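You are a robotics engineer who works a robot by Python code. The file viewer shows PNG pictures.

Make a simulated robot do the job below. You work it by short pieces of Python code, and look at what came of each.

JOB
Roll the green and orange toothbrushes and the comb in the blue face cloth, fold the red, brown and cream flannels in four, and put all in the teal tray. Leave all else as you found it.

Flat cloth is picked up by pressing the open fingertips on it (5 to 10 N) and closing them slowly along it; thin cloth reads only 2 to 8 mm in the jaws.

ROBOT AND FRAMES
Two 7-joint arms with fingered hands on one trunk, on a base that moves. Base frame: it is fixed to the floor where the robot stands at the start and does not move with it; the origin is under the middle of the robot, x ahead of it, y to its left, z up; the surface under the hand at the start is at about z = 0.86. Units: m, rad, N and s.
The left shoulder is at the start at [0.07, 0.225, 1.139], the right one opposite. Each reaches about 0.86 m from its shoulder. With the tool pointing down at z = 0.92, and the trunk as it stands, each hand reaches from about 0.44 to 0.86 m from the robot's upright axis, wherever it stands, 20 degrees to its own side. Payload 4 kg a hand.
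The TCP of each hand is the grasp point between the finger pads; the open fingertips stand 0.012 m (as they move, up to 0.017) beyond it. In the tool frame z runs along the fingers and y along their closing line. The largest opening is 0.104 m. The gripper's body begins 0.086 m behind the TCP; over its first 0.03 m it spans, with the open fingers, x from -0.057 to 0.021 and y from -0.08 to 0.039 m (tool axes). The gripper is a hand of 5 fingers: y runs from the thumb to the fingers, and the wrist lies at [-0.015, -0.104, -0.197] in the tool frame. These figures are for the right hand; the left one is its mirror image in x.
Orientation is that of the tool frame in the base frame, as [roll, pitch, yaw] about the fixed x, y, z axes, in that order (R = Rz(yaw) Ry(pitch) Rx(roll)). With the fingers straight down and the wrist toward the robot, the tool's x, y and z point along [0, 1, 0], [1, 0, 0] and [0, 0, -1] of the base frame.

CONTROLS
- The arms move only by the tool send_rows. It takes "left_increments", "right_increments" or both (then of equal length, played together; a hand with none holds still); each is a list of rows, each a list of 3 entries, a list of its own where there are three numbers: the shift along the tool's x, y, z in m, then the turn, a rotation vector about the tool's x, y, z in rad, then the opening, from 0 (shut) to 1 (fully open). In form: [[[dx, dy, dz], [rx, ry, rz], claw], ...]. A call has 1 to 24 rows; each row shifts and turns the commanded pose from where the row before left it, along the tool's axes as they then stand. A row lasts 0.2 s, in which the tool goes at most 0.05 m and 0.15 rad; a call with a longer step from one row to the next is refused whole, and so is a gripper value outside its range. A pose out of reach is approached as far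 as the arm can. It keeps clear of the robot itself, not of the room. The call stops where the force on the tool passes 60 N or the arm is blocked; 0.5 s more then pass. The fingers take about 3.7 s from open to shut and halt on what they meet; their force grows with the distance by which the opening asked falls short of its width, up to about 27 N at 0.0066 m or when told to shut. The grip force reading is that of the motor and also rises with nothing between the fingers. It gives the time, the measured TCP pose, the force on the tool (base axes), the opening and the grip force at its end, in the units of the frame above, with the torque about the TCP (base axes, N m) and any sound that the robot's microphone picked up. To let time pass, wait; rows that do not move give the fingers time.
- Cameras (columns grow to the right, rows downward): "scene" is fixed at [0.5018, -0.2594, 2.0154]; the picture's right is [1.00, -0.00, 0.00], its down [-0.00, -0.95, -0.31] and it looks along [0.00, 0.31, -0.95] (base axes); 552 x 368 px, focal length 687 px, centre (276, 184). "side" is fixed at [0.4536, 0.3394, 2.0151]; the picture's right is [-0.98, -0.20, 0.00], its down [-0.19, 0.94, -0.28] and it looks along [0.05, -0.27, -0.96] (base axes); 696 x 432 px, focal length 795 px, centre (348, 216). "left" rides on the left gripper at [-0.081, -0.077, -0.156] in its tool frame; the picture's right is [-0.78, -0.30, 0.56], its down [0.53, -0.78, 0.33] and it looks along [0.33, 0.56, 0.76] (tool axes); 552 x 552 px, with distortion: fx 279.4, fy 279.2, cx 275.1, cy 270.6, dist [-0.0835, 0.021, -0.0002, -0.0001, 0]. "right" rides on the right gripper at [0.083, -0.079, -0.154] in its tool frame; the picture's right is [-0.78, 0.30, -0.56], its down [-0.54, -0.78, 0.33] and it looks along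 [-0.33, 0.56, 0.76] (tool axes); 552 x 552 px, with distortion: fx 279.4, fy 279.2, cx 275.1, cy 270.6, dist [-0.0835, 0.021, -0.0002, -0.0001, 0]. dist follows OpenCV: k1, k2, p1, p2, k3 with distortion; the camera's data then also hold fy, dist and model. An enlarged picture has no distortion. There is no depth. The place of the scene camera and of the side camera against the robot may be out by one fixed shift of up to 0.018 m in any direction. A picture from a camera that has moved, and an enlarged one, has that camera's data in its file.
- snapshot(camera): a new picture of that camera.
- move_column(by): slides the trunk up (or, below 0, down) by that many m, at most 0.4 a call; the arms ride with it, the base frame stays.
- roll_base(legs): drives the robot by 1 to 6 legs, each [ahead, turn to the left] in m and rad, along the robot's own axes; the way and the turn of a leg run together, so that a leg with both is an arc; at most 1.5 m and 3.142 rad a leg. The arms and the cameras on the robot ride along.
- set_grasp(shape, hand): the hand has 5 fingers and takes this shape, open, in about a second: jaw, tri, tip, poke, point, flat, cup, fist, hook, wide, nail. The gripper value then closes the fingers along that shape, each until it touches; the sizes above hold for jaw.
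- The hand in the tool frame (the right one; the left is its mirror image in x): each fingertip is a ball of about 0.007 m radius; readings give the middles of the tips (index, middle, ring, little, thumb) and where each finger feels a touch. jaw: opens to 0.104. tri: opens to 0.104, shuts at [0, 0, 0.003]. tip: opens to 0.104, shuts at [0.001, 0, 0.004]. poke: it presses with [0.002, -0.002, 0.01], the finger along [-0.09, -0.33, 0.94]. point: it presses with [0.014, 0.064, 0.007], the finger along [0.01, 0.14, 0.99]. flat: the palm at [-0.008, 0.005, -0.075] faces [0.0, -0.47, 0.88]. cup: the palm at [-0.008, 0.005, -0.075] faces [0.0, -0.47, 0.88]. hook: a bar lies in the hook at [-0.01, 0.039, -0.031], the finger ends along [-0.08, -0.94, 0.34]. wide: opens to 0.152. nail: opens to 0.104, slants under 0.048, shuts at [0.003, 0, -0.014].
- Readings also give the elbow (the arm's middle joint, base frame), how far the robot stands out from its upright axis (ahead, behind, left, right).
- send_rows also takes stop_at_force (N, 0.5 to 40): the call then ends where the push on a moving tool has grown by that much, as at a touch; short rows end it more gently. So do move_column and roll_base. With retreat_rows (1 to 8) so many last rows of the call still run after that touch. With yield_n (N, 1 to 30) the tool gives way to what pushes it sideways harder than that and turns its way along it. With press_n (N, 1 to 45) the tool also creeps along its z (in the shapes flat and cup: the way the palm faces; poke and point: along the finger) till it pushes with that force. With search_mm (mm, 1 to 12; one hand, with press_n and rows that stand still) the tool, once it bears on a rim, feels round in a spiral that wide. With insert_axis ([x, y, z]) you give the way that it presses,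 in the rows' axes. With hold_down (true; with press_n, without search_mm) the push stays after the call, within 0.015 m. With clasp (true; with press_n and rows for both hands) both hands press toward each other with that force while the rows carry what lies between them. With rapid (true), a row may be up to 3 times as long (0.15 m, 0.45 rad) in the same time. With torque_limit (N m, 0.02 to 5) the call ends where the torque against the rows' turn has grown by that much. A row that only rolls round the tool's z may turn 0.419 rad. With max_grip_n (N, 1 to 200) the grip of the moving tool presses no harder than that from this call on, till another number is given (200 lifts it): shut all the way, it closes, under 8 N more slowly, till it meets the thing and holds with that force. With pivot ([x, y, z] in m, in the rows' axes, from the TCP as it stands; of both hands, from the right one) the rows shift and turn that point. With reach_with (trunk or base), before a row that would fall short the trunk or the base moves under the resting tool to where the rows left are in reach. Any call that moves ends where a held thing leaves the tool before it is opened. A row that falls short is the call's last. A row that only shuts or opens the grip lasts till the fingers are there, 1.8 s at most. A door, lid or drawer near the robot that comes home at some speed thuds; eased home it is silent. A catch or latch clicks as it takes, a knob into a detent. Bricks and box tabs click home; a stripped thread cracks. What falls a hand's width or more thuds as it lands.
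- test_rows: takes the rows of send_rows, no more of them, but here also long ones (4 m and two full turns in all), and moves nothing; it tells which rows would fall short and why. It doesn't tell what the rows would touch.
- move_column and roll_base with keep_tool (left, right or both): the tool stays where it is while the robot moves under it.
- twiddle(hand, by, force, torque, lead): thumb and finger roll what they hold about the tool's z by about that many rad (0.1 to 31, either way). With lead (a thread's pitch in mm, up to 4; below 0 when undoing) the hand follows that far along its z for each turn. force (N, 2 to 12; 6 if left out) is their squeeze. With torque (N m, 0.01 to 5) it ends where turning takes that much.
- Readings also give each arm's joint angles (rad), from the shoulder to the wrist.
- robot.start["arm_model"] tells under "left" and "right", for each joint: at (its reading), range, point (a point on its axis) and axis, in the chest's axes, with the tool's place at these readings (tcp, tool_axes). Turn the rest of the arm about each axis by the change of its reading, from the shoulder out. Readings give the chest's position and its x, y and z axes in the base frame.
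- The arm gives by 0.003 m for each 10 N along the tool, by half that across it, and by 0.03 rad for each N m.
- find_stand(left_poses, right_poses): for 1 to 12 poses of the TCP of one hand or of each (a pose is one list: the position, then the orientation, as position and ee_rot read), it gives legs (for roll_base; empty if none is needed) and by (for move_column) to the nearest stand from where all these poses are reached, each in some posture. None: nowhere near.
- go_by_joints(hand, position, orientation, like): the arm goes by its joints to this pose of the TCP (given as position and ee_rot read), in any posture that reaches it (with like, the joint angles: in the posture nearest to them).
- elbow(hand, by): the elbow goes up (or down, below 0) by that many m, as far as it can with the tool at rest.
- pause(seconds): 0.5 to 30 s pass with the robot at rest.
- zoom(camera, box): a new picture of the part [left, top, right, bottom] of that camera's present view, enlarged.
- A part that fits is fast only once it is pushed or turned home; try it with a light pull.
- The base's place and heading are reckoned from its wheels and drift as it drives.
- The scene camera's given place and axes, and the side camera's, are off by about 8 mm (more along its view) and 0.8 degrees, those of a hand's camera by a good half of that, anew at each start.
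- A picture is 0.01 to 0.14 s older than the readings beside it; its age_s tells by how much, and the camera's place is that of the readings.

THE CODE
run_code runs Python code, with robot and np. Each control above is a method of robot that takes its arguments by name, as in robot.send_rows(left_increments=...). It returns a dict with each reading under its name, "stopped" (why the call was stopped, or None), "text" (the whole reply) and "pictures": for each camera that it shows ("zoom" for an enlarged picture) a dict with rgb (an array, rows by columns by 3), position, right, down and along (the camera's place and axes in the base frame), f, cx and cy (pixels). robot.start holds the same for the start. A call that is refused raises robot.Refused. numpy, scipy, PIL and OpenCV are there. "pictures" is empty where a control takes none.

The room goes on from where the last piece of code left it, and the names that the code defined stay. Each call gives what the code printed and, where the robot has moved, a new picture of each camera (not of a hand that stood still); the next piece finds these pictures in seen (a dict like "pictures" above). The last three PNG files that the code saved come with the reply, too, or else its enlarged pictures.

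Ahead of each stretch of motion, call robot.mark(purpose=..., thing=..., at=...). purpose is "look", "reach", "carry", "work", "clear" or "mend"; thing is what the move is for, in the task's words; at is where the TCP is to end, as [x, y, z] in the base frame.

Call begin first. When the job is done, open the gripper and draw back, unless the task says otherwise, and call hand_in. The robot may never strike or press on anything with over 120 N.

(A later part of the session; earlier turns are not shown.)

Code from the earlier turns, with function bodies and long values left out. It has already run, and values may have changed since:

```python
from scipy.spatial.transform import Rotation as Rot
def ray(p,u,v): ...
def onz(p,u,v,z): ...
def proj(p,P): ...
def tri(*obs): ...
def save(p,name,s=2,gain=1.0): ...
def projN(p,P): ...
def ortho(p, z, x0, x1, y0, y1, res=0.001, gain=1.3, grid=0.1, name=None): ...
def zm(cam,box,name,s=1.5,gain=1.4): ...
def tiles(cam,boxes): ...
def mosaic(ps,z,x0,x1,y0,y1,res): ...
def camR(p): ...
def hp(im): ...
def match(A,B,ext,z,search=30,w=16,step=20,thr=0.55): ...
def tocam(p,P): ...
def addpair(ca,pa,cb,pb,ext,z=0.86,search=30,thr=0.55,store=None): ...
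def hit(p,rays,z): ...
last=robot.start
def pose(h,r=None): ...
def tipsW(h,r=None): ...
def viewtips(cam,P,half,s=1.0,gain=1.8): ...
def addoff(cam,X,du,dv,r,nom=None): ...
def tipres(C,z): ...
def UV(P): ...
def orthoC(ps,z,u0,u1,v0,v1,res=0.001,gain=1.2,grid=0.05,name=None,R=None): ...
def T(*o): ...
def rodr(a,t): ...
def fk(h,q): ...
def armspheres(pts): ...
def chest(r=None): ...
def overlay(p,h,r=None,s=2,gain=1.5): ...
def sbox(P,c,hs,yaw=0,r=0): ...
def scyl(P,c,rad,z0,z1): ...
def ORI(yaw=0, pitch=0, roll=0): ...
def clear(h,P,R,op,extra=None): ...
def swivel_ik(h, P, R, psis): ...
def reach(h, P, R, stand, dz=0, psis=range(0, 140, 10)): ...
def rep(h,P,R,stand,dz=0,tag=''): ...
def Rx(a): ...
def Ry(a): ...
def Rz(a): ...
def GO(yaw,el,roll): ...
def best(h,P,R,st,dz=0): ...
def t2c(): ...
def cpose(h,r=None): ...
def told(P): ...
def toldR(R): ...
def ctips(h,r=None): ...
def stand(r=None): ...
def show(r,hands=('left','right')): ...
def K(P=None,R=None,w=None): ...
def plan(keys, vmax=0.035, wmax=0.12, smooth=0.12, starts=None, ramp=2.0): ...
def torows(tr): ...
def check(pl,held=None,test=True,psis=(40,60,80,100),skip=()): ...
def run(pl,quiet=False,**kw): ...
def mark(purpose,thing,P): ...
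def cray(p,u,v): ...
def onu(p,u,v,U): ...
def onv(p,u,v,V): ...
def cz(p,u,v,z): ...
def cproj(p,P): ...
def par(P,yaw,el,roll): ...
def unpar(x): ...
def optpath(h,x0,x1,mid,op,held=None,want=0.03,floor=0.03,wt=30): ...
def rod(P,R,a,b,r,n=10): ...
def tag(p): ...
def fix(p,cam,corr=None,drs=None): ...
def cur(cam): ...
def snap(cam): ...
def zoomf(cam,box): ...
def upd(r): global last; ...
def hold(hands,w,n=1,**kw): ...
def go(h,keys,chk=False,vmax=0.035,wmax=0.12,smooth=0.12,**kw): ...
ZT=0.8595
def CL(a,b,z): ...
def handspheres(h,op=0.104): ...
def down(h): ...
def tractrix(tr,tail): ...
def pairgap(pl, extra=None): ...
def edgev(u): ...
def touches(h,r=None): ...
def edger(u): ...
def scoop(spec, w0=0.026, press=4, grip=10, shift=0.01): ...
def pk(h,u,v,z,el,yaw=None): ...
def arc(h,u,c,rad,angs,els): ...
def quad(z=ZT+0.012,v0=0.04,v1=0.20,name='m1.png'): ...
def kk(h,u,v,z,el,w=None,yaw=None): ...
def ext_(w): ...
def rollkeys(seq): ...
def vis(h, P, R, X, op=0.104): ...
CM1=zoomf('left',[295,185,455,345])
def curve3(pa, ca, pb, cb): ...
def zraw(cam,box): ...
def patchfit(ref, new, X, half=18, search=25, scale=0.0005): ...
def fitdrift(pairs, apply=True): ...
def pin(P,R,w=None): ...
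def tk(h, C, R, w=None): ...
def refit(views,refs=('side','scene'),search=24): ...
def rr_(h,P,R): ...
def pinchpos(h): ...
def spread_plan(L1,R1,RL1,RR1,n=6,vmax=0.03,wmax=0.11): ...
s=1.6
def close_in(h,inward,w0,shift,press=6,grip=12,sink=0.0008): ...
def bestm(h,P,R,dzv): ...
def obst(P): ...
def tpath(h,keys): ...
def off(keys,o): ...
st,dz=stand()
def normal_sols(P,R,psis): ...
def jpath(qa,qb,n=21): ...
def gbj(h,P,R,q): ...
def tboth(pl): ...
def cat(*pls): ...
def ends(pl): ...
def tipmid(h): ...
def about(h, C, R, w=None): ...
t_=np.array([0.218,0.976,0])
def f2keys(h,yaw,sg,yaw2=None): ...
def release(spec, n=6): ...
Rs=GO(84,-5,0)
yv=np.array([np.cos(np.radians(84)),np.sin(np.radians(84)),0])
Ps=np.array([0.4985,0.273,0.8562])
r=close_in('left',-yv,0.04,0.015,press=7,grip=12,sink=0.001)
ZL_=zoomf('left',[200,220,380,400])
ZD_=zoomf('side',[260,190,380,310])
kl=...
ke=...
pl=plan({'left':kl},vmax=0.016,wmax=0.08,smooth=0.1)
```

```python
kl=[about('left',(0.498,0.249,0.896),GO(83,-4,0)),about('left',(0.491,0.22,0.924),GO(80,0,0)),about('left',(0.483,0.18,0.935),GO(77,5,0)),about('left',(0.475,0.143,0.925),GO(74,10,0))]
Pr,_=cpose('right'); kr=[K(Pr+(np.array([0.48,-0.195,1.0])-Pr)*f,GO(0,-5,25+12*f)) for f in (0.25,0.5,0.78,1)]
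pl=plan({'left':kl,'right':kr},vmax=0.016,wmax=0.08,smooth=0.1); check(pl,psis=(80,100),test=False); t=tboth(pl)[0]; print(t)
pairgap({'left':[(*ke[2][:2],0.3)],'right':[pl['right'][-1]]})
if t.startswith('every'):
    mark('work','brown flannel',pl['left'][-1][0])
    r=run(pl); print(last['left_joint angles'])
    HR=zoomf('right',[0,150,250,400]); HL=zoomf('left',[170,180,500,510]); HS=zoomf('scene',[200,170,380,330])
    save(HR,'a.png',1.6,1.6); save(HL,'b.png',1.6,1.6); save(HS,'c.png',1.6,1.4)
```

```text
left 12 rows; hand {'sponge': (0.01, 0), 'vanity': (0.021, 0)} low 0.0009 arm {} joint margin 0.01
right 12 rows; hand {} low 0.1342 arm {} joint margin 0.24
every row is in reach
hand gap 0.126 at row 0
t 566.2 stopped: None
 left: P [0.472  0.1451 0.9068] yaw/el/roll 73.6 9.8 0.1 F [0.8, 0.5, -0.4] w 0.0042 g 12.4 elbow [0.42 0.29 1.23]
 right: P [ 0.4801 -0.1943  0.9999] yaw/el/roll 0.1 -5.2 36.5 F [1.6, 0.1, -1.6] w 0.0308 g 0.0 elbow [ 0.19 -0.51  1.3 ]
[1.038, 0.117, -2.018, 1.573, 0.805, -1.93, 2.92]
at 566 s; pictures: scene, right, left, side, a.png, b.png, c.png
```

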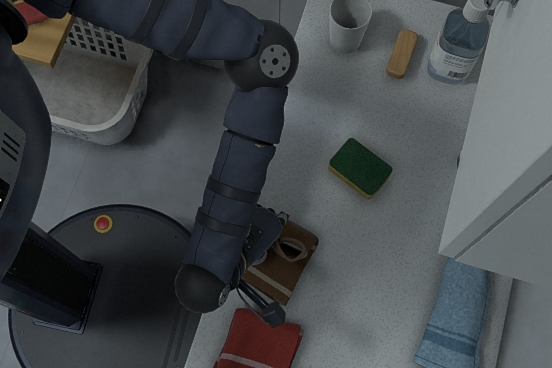

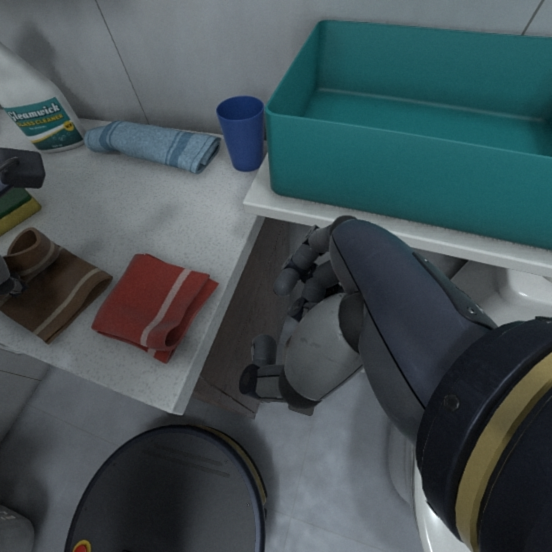

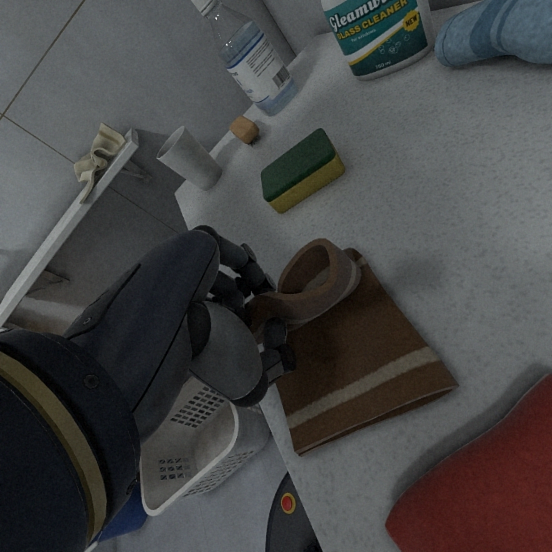

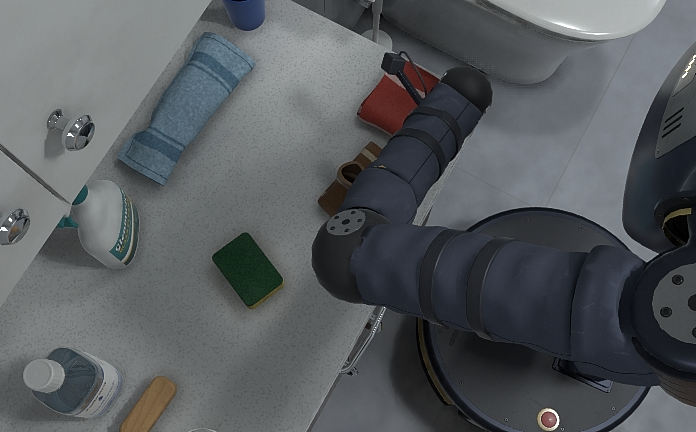

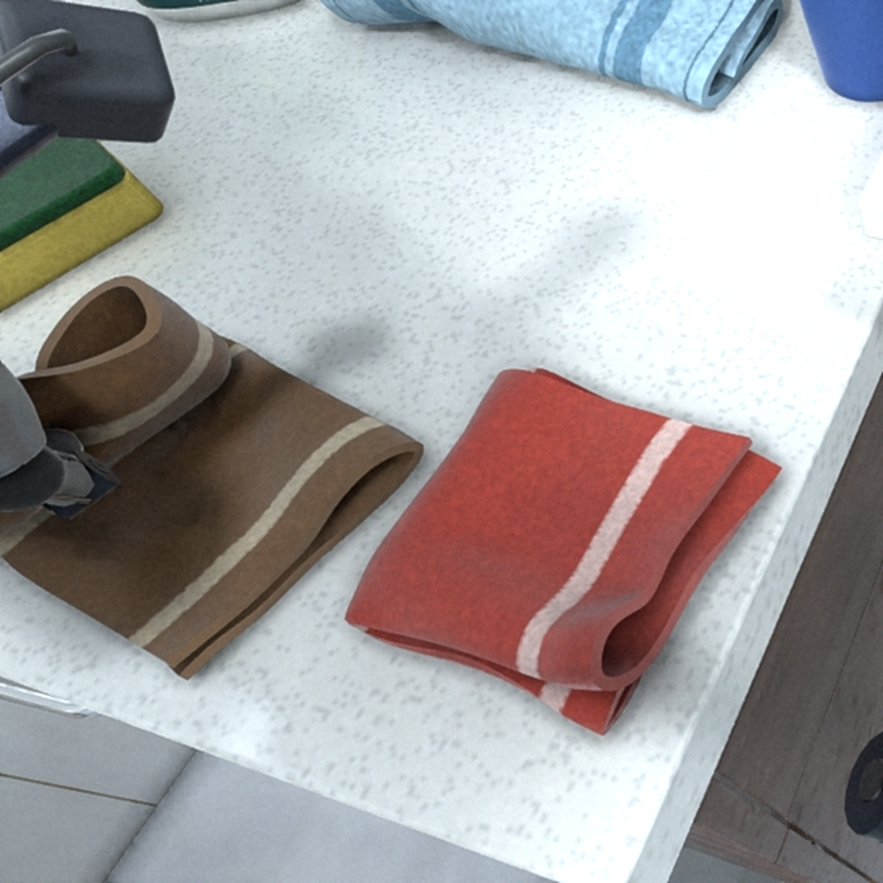

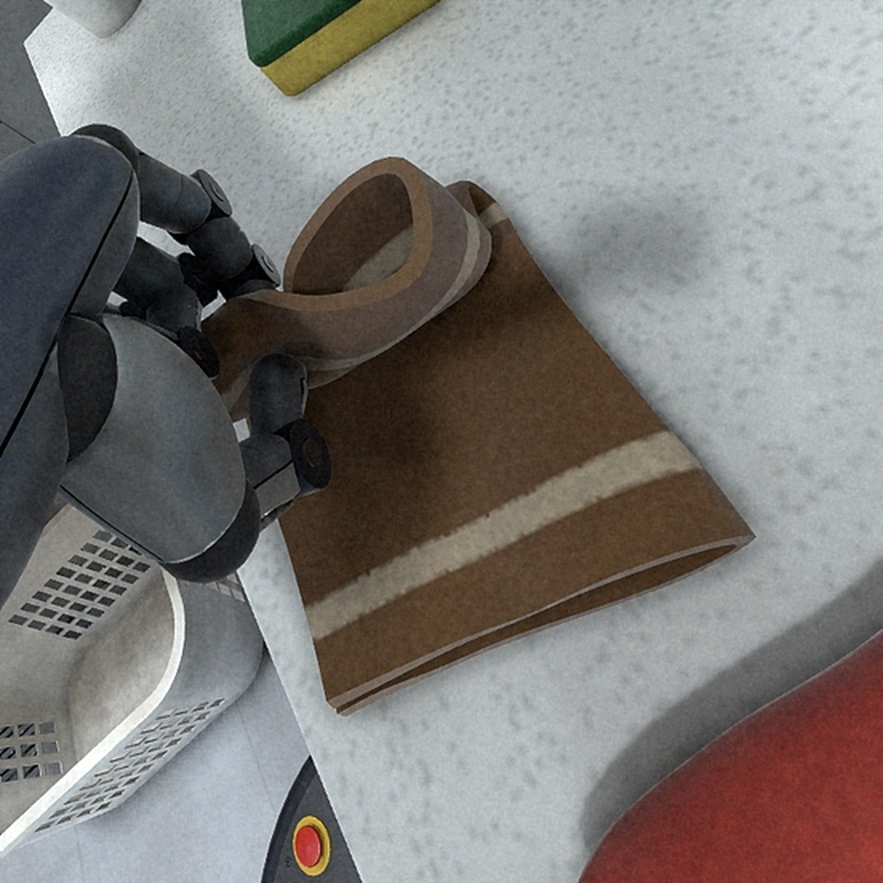

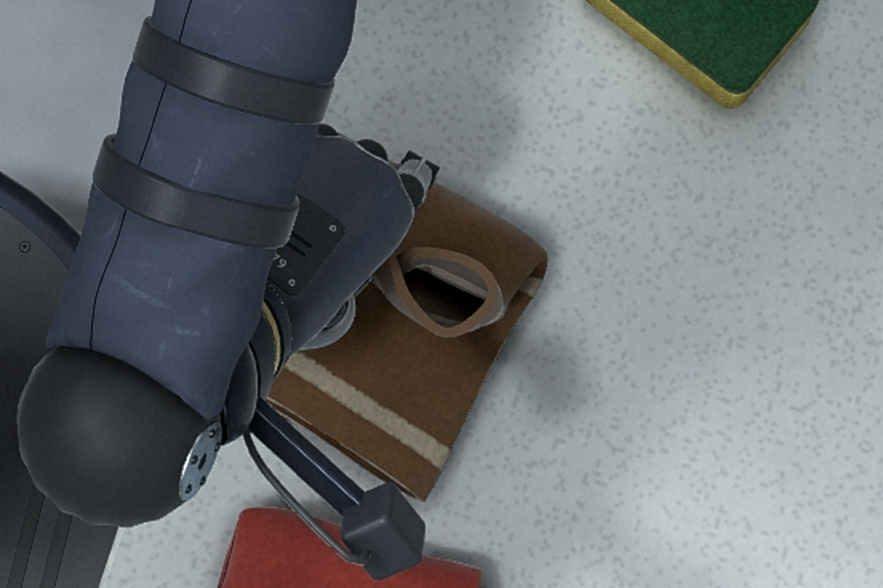

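```python
print('spine far',T((HL,470/s,183/s),(HS,548/s,255/s)),'spine mid',cz(HS,445/s,187/s,ZT+0.012))
print('right far',T((HL,753/s,538/s),(HR,423/s,447/s),(HS,426/s,500/s)),'right near',T((HL,338/s,712/s),(HR,186/s,678/s)))
print('loop tip',T((HL,402/s,158/s),(HR,132/s,277/s)))
print(tipmid('left'))
```

```text
spine far (array([0.5498, 0.1766, 0.8731]), [0.0007, 0.0007]) spine mid [0.4961 0.1939 0.8715]
right far (array([0.5281, 0.0545, 0.8648]), [0.0009, 0.0001, 0.0008]) right near (array([0.4189, 0.0819, 0.8664]), [0.0012, 0.0012])
loop tip (array([0.5349, 0.139 , 0.9394]), [0.0012, 0.0012])
[0.4743 0.142  0.9217]
at 566 s; pictures: none, as the robot has not moved
```

```python
pl=plan({'left':[about('left',(0.469,0.122,0.912),GO(73,14,0)),about('left',(0.4662,0.108,0.897),GO(72,17,0))]},vmax=0.012,wmax=0.07,smooth=0.1); check(pl,psis=(80,100)); pairgap(pl)
r=run(pl); print(last['left_joint angles'])
HR=zoomf('right',[0,180,220,400]); HL=zoomf('left',[170,180,500,510]); HS=zoomf('scene',[200,190,360,330])
save(HR,'a.png',1.6,1.6); save(HL,'b.png',1.6,1.6); save(HS,'c.png',1.6,1.4)
```

```text
left 6 rows; hand {} low 0.0236 arm {} joint margin -0.02
  test: every row is in reach
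left fingertips at the last pose, as now bent (base frame): [[0.484, -0.032, 0.899], [0.46, -0.044, 0.938], [0.445, -0.038, 0.945], [0.433, -0.033, 0.949], [0.472, -0.045, 0.895]]
hand gap 0.131 at row 6
t 567.8 stopped: None
 left: P [0.4646 0.1134 0.8828] yaw/el/roll 72.1 16.9 -0.2 F [-0.4, -0.2, 3.1] w 0.0042 g 11.5 elbow [0.4  0.24 1.19]
[0.923, -0.047, -2.044, 1.351, 0.723, -2.007, 2.894]
at 568 s; pictures: scene, left, side, a.png, b.png, c.png
```

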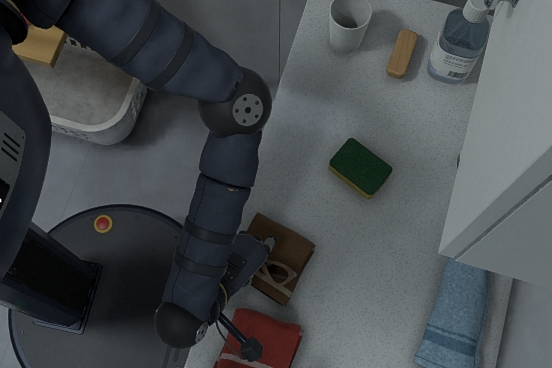

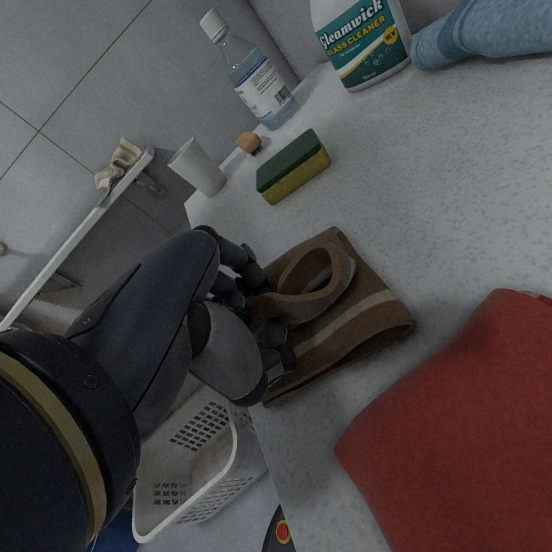

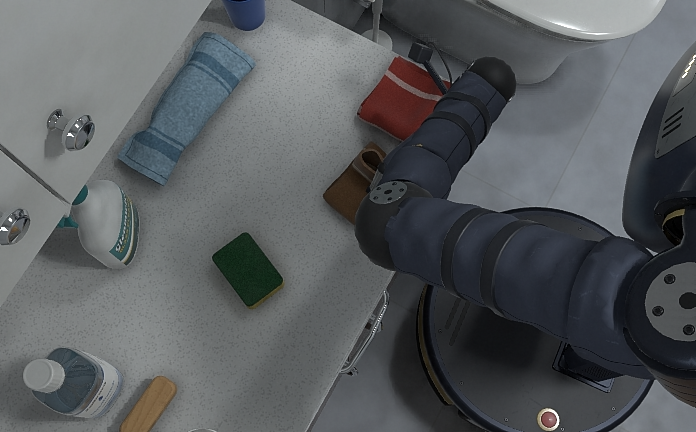

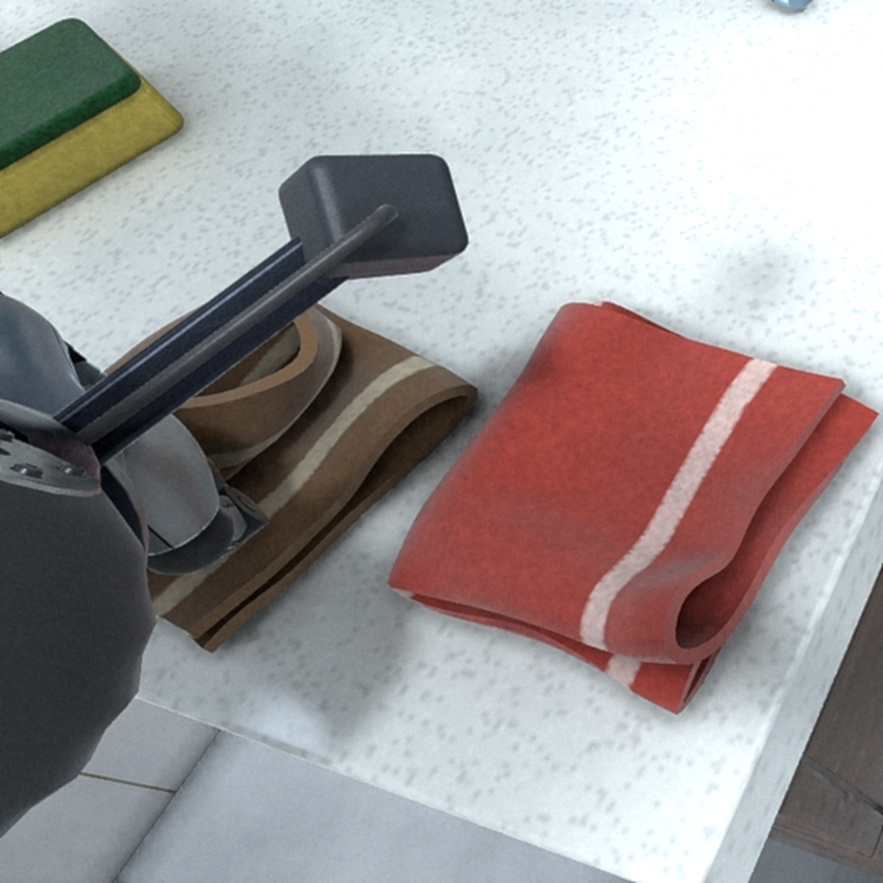

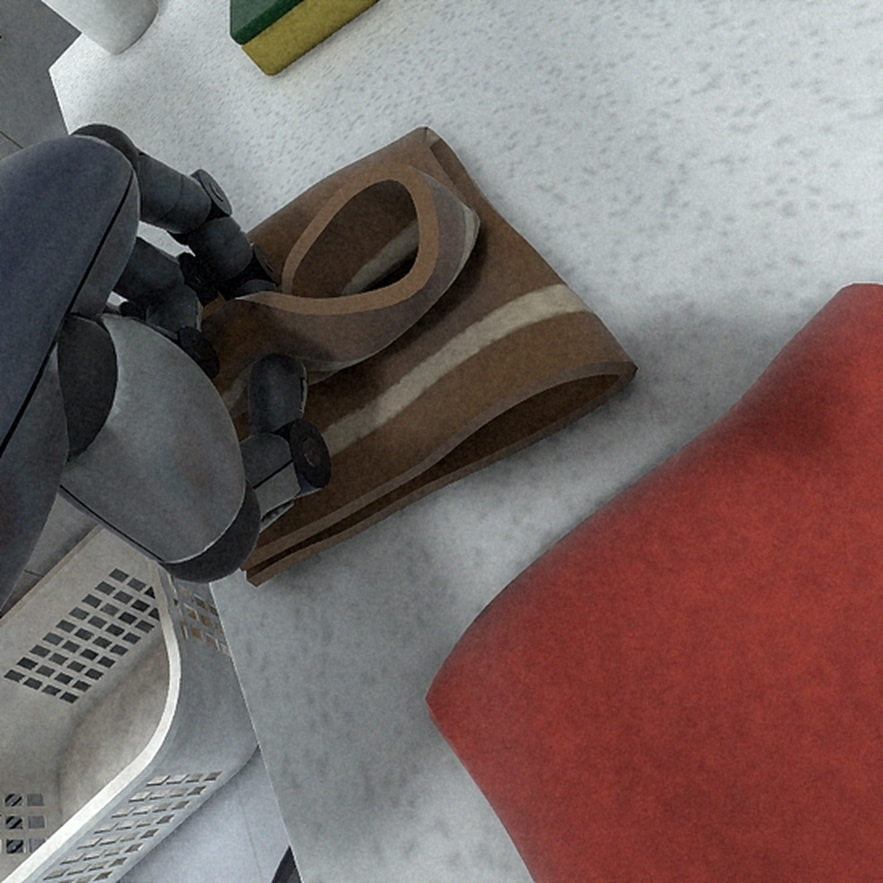

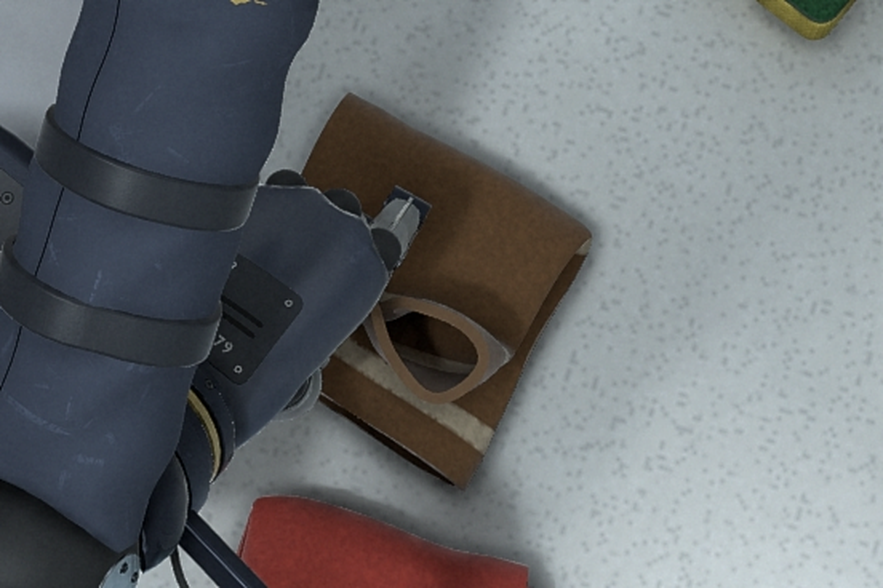

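```python
import time
print(cpose('left'), cpose('right'))
```

```text
(array([0.4646, 0.1134, 0.8828]), array([[-0.9516,  0.2934,  0.092 ],
       [ 0.3074,  0.9108,  0.2754],
       [-0.003 ,  0.2903, -0.9569]])) (array([ 0.4805, -0.1948,  1.0007]), array([[ 0.0529,  0.9959, -0.0735],
       [ 0.8039,  0.0012,  0.5947],
       [ 0.5924, -0.0905, -0.8006]]))
at 568 s; pictures: none, as the robot has not moved
```

```python
ps=fix(tag(robot.snapshot(camera='scene')['pictures']['scene']),'scene')
pd_=fix(tag(robot.snapshot(camera='side')['pictures']['side']),'side')
save(ps,'a_scene.png',2.0,1.2); save(pd_,'a_side.png',1.6,1.2)
pr=fix(tag(robot.snapshot(camera='right')['pictures']['right']),'right'); save(pr,'a_right.png',1.6,1.2)
```

```text
at 568 s; pictures: a_scene.png, a_side.png, a_right.png
```

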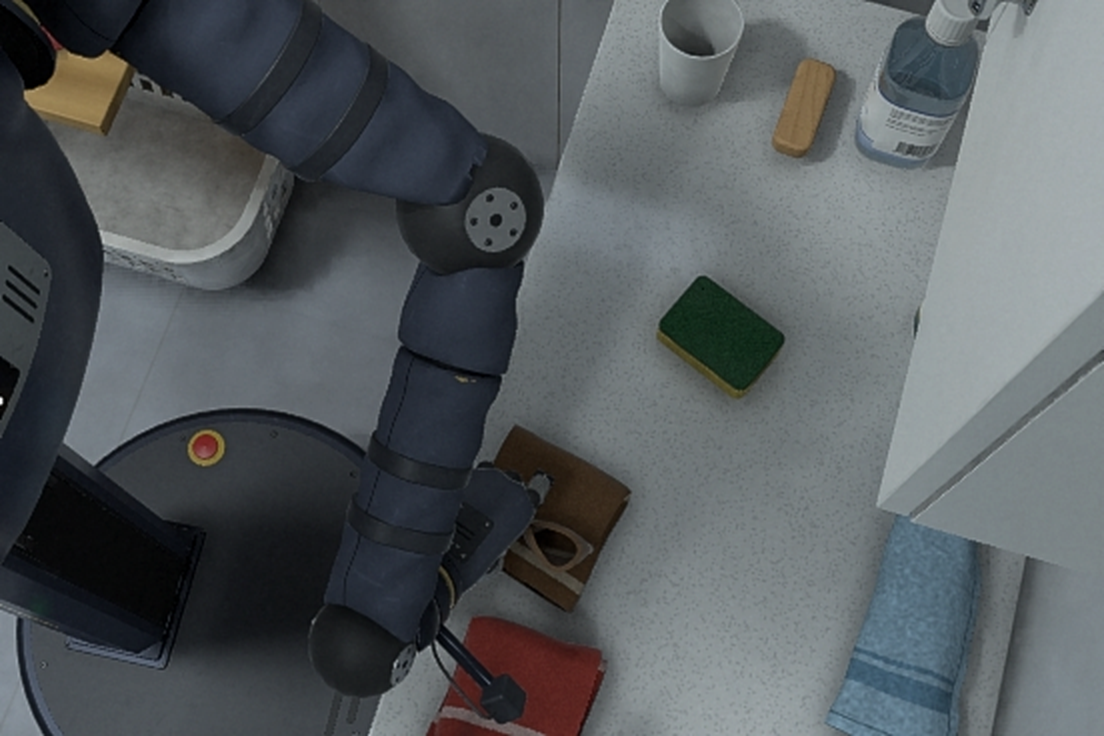

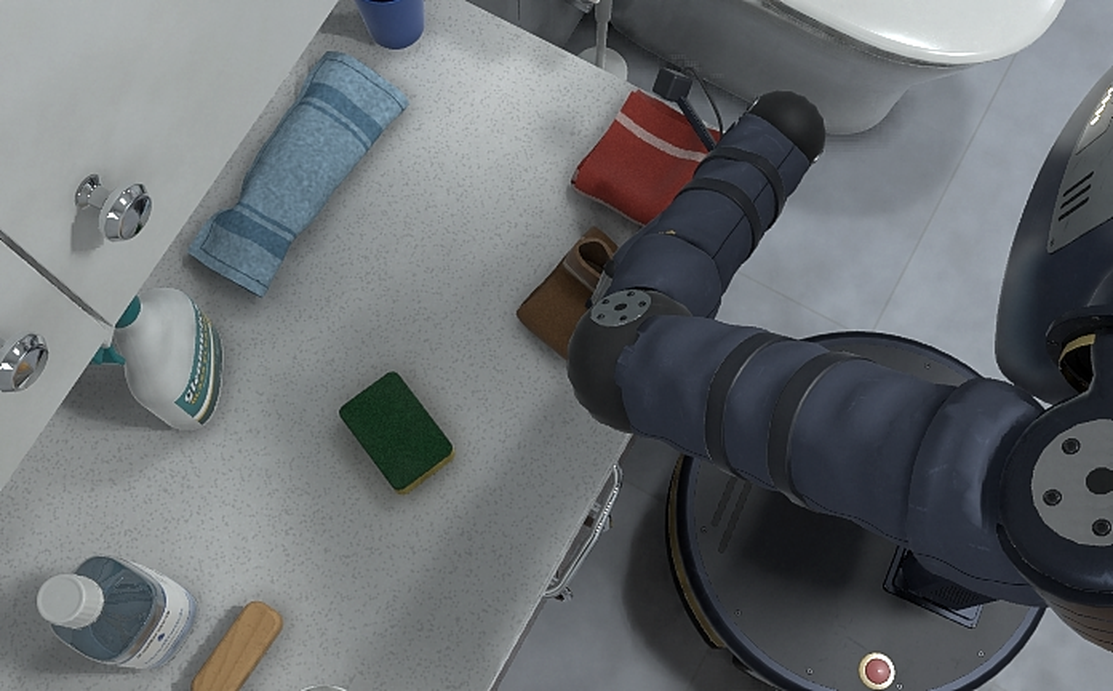

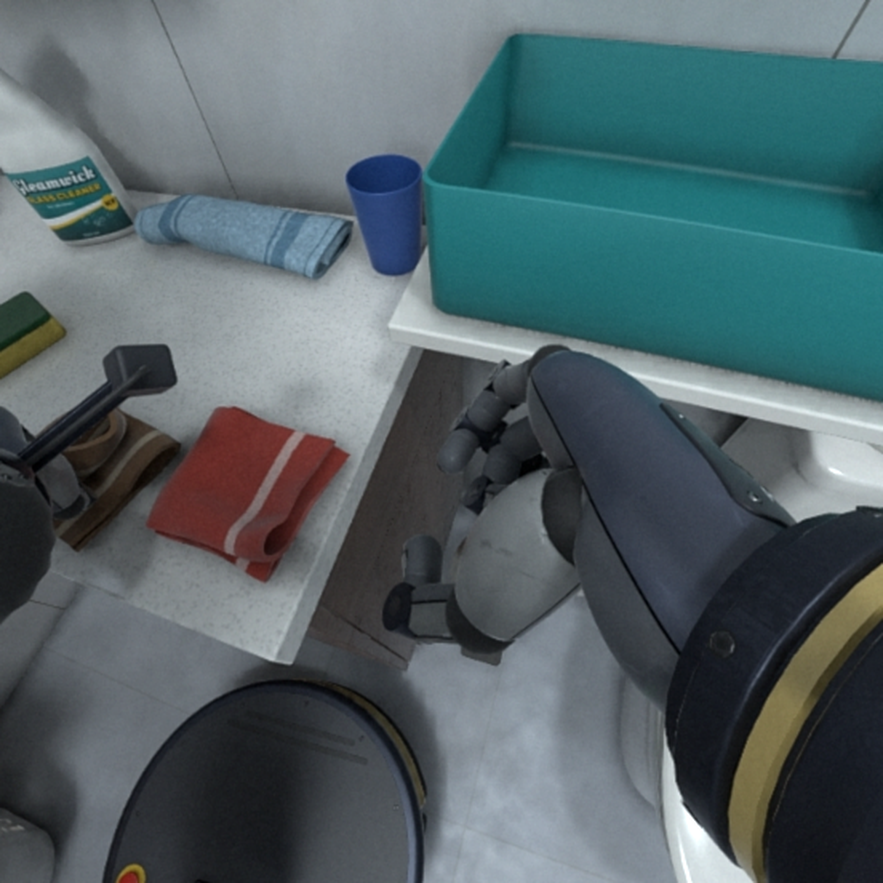

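```python
for nm,(x,y),z in [('spine near',(518,427),0.88),('spine far',(630,492),0.88),('end far',(570,611),0.865)]:
    P=cz(ps,x/2,y/2,z); print(nm,P.round(4),'t',round(float((P-np.array([0.528,0.0545,0]))@t_),4))
z1=zoomf('scene',[225,195,335,325]); save(z1,'a1.png',1.6,1.5)
z2=zoomf('side',[305,120,405,240]); save(z2,'a2.png',1.6,1.5)
pl_=fix(tag(robot.snapshot(camera='left')['pictures']['left']),'left'); save(pl_,'a3.png',1.6,1.4)
print(ctips('left'))
print(last['left_joint angles'])
```

```text
spine near [0.4413 0.1881 0.88  ] t 0.1115
spine far [0.5474 0.1617 0.88  ] t 0.1089
end far [0.5275 0.0547 0.865 ] t 0.0001
[[0.4701 0.1159 0.8991]
 [0.4501 0.0982 0.939 ]
 [0.4338 0.0994 0.9444]
 [0.4214 0.101  0.9492]
 [0.4622 0.1002 0.8959]]
[0.923, -0.047, -2.044, 1.351, 0.723, -2.007, 2.894]
at 568 s; pictures: a1.png, a2.png, a3.png
```

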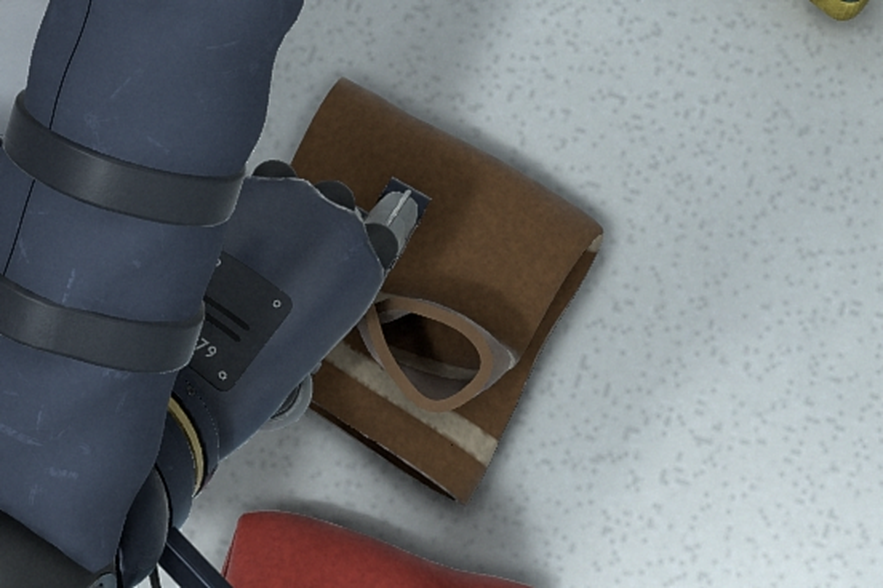

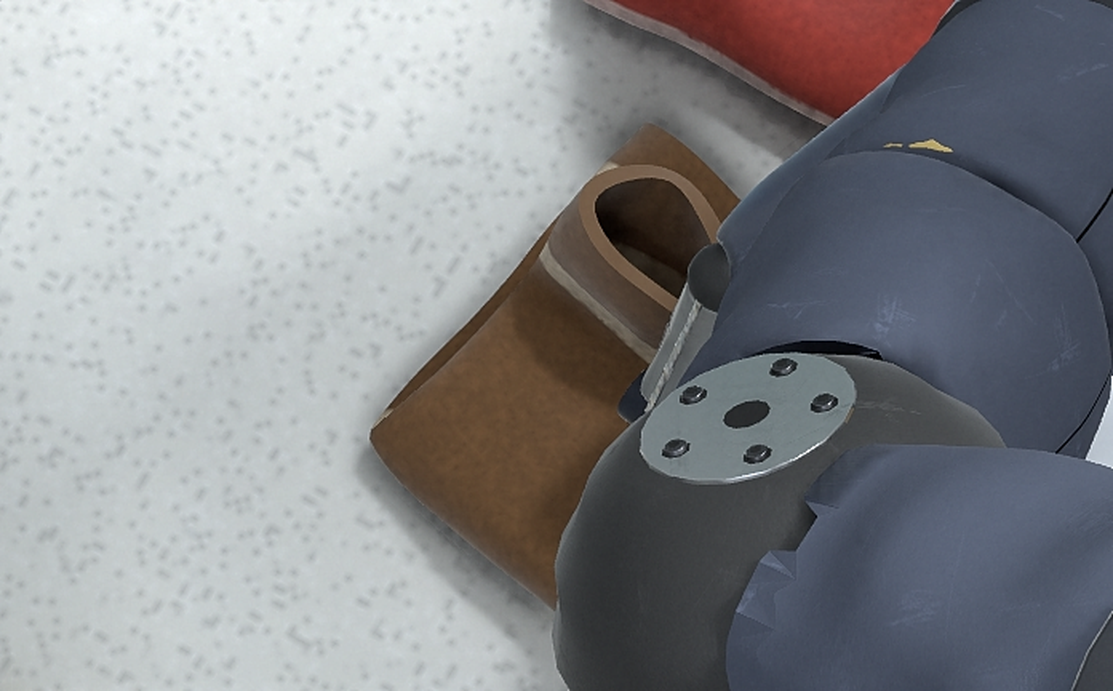

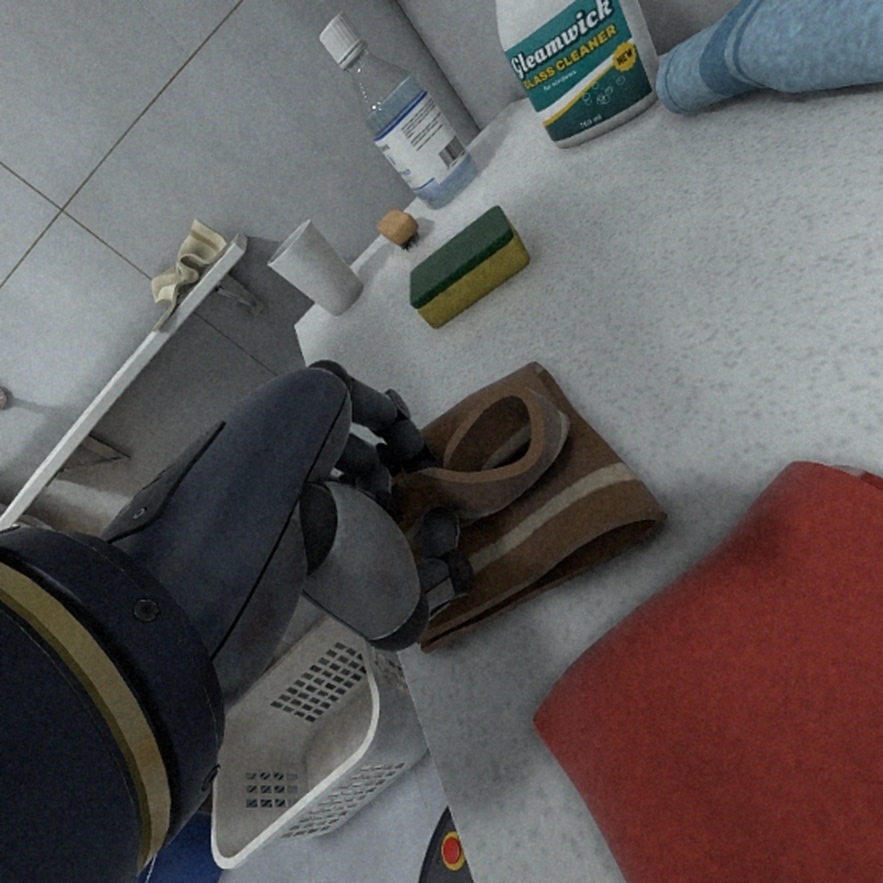

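```python
P,R=cpose('left')
pl=release({'left':(-t_,0.032,0.0)})
e=ends(pl)
P1=pl['left'][-1][0]
P2=P1-t_*0.014+[0,0,0.012]
P3=P2-t_*0.006+[0.0,0,0.05]
pl2=plan({'left':[K(P2,R,0.036),K(P3,R,0.04)]},vmax=0.012,starts=e)
full=cat(pl,pl2)
check(full)
print(P1,P2,P3)
for Pp in (P1,P2,P3): print(bestm('left',Pp,R,dz))
```

```text
left 16 rows; hand {} low 0.0207 arm {} joint margin -0.09
  test: left hand would fall short: row 14, 16 (row 14: joint 6, 7 at its end (1 is at the shoulder); short by 0.009 m and 0.0 rad; the last pose is in reach with the trunk moved by -0.15 m; with reach_with the robot looks for a place from which the rows are in reach)
left fingertips at the last pose, as now bent (base frame): [[0.466, -0.062, 0.96], [0.442, -0.074, 1.0], [0.427, -0.068, 1.006], [0.415, -0.063, 1.011], [0.454, -0.076, 0.958]]
[0.4614 0.0987 0.8828] [0.4583 0.0851 0.8948] [0.457  0.0792 0.9448]
-0.02
-0.04
-0.09
at 568 s; pictures: scene, side
```

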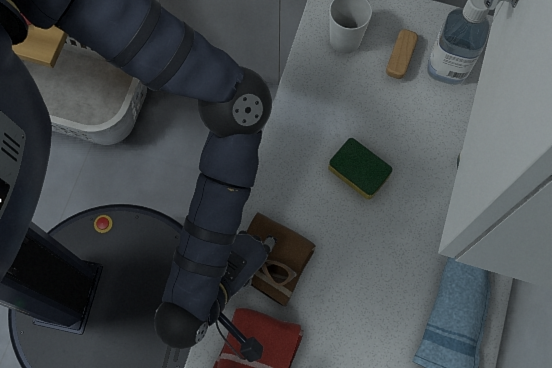

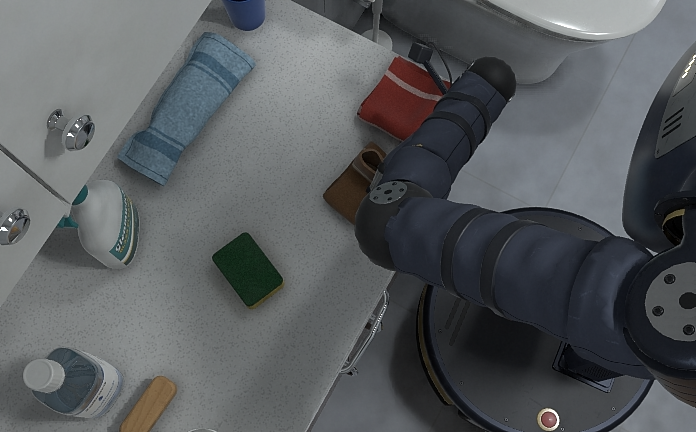

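```python
for R1,R2,R3 in [(GO(70,17,0),GO(66,17,0),GO(58,12,0)),(GO(72,15,0),GO(68,12,0),GO(60,5,0)),(GO(70,17,0),GO(66,19,0),GO(58,20,0))]:
    print([bestm('left',Pp,Rr,dz) for Pp,Rr in ((P1,R1),(P2,R2),(P3,R3))])
hs=handspheres('left',0.032); C=hs[:,:3]@R.T+P2
i=np.argsort(C[:,2]-hs[:,3])[:8]; print(np.c_[C[i],hs[i,3]].round(3))
```

```text
[np.float64(-0.02), np.float64(-0.01), np.float64(0.03)]
[np.float64(0.0), np.float64(0.01), np.float64(0.03)]
[np.float64(-0.02), np.float64(-0.0), np.float64(0.01)]
[[0.444 0.038 0.903 0.01 ]
 [0.452 0.06  0.902 0.007]
 [0.466 0.102 0.915 0.007]
 [0.445 0.037 0.923 0.012]
 [0.469 0.114 0.924 0.008]
 [0.448 0.086 0.93  0.009]
 [0.454 0.105 0.934 0.01 ]
 [0.445 0.037 0.945 0.018]]
at 568 s; pictures: none, as the robot has not moved
```

```python
P,R=cpose('left')
R1,R2,R3=GO(72,15,0),GO(68,12,0),GO(60,5,0)
pl=release({'left':(-t_,0.032,0.0)})
from scipy.spatial.transform import Slerp
tr=pl['left'][2:]
sl=Slerp([0,1],Rot.from_matrix([R,R1]))
tr=[(p,sl(i/(len(tr)-1)).as_matrix(),w) for i,(p,_,w) in enumerate(tr)]
pl={'left':tr}
P1=tr[-1][0]; P2=P1-t_*0.014+[0,0,0.014]; P3=P2-t_*0.006+[0,0,0.05]
pl2=plan({'left':[K(P2,R2,0.036),K(P3,R3,0.04)]},vmax=0.012,wmax=0.06,starts=ends(pl))
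full=cat(pl,pl2); check(full)
mark('clear','brown flannel',P3)
r=run(full)
z1=zoomf('scene',[225,195,335,325]); save(z1,'a1.png',1.6,1.5)
```

```text
left 14 rows; hand {} low 0.0210 arm {} joint margin -0.02
  test: every row is in reach
left fingertips at the last pose, as now bent (base frame): [[0.469, -0.062, 0.961], [0.449, -0.062, 1.005], [0.436, -0.052, 1.012], [0.427, -0.044, 1.017], [0.454, -0.072, 0.963]]
t 571.1 stopped: None
 left: P [0.4572 0.0792 0.9461] yaw/el/roll 60.0 5.2 0.3 F [0.1, 0.2, 0.5] w 0.0403 g 0.2 elbow [0.42 0.27 1.23]
at 571 s; pictures: scene, left, side, a1.png
```

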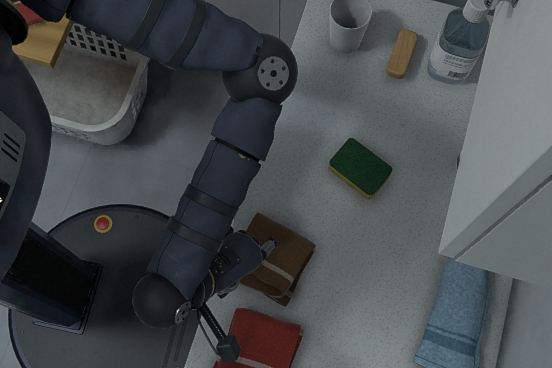

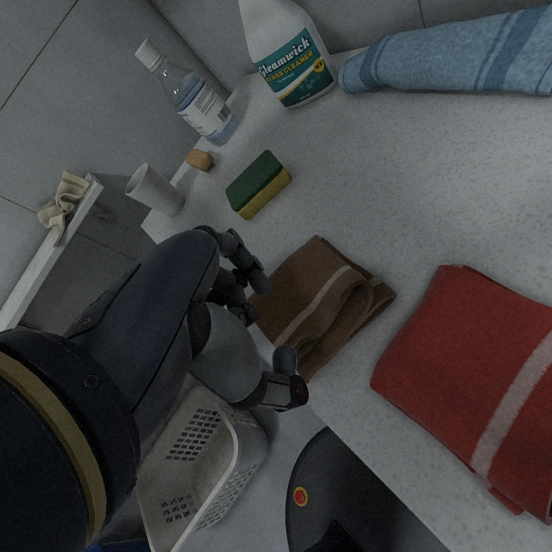

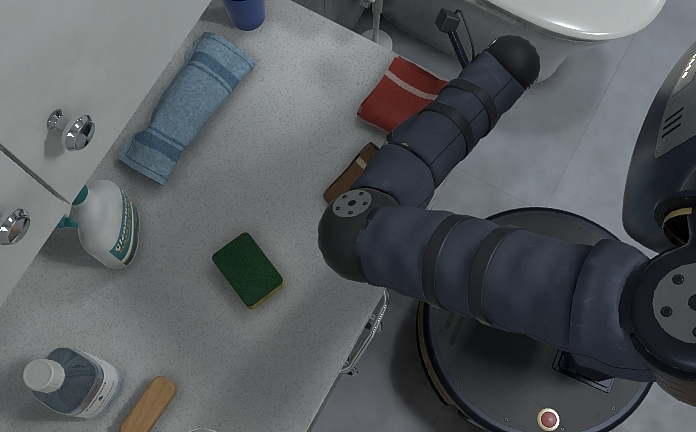

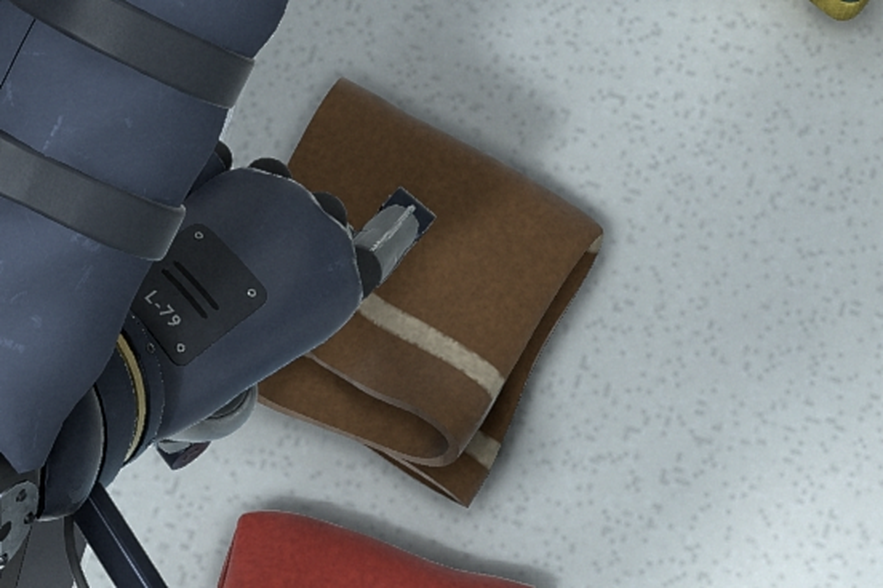

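```python
z2=zoomf('left',[230,210,420,400]); save(z2,'a2.png',1.6,2.0)
z3=zoomf('right',[0,210,150,360]); save(z3,'a3.png',1.6,1.6)
save(CM1,'a1.png',1.6,1.3)
```

```text
at 571 s; pictures: a2.png, a3.png, a1.png
```

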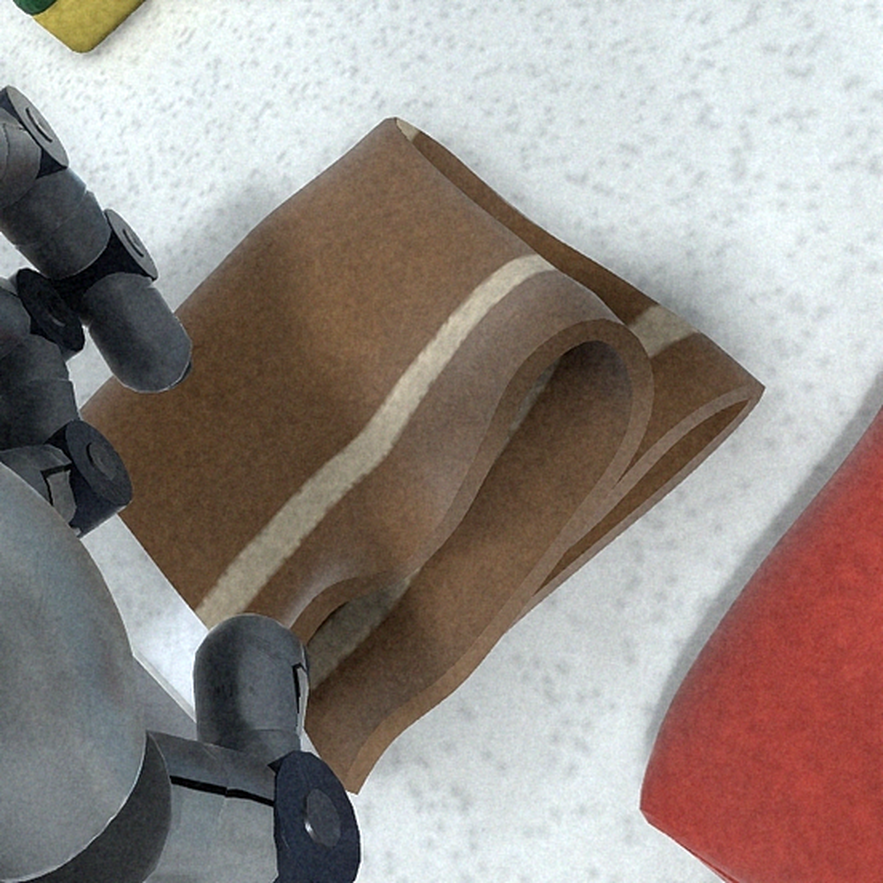

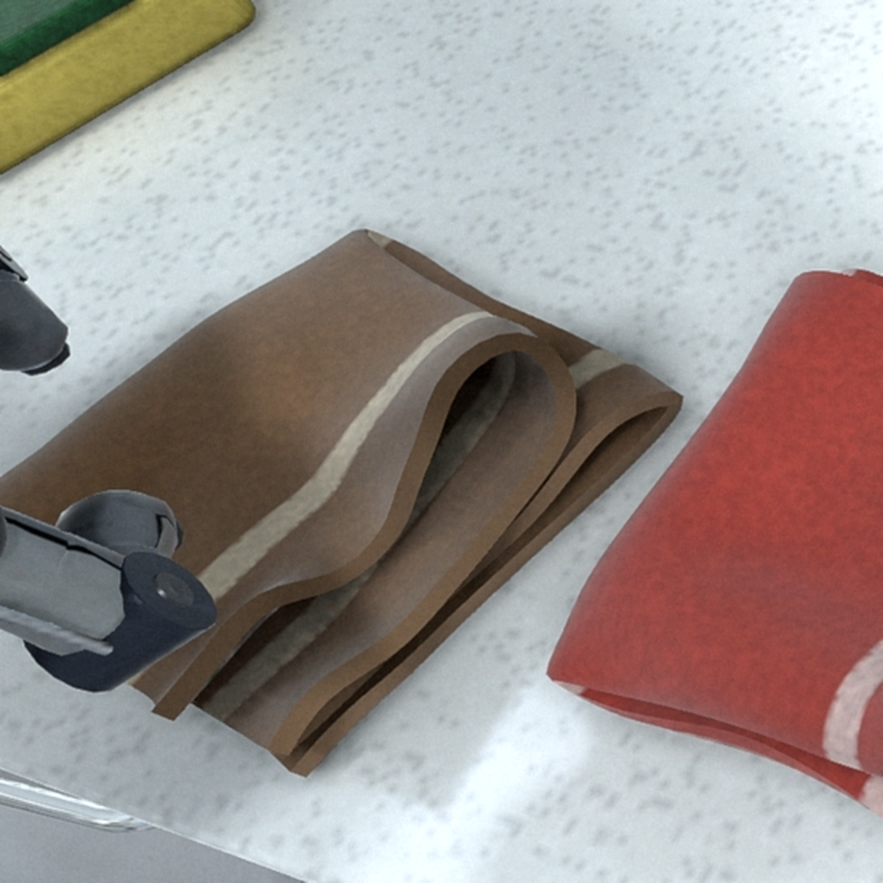

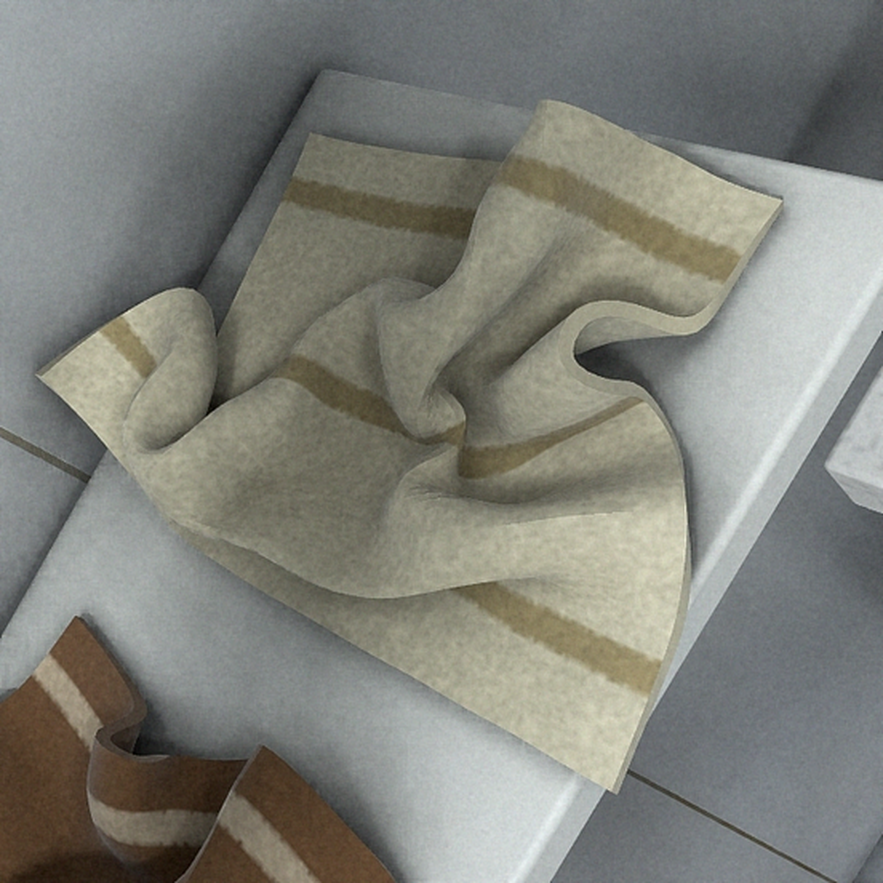

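```python
for x,y in [(703,276),(785,338),(740,392),(657,324)]: print('sponge',cz(ps,x/2,y/2,0.89).round(3))
sc=fix(tag(robot.snapshot(camera='scene')['pictures']['scene']),'scene'); sd=fix(tag(robot.snapshot(camera='side')['pictures']['side']),'side')
orthoC(sd,0.865,0.38,0.90,-0.15,0.45,res=0.0007,name='a1.png')
orthoC(sc,0.865,0.38,0.90,-0.15,0.45,res=0.0007,name='a2.png')
TR1=fix(tag(robot.snapshot(camera='right')['pictures']['right']),'right')
TZ=zoomf('right',[250,0,552,302]); save(TZ,'a3.png',1.6,1.3)
```

```text
sponge [0.555 0.362 0.89 ]
sponge [0.637 0.328 0.89 ]
sponge [0.613 0.27  0.89 ]
sponge [0.529 0.308 0.89 ]
at 571 s; pictures: a1.png, a2.png, a3.png
```

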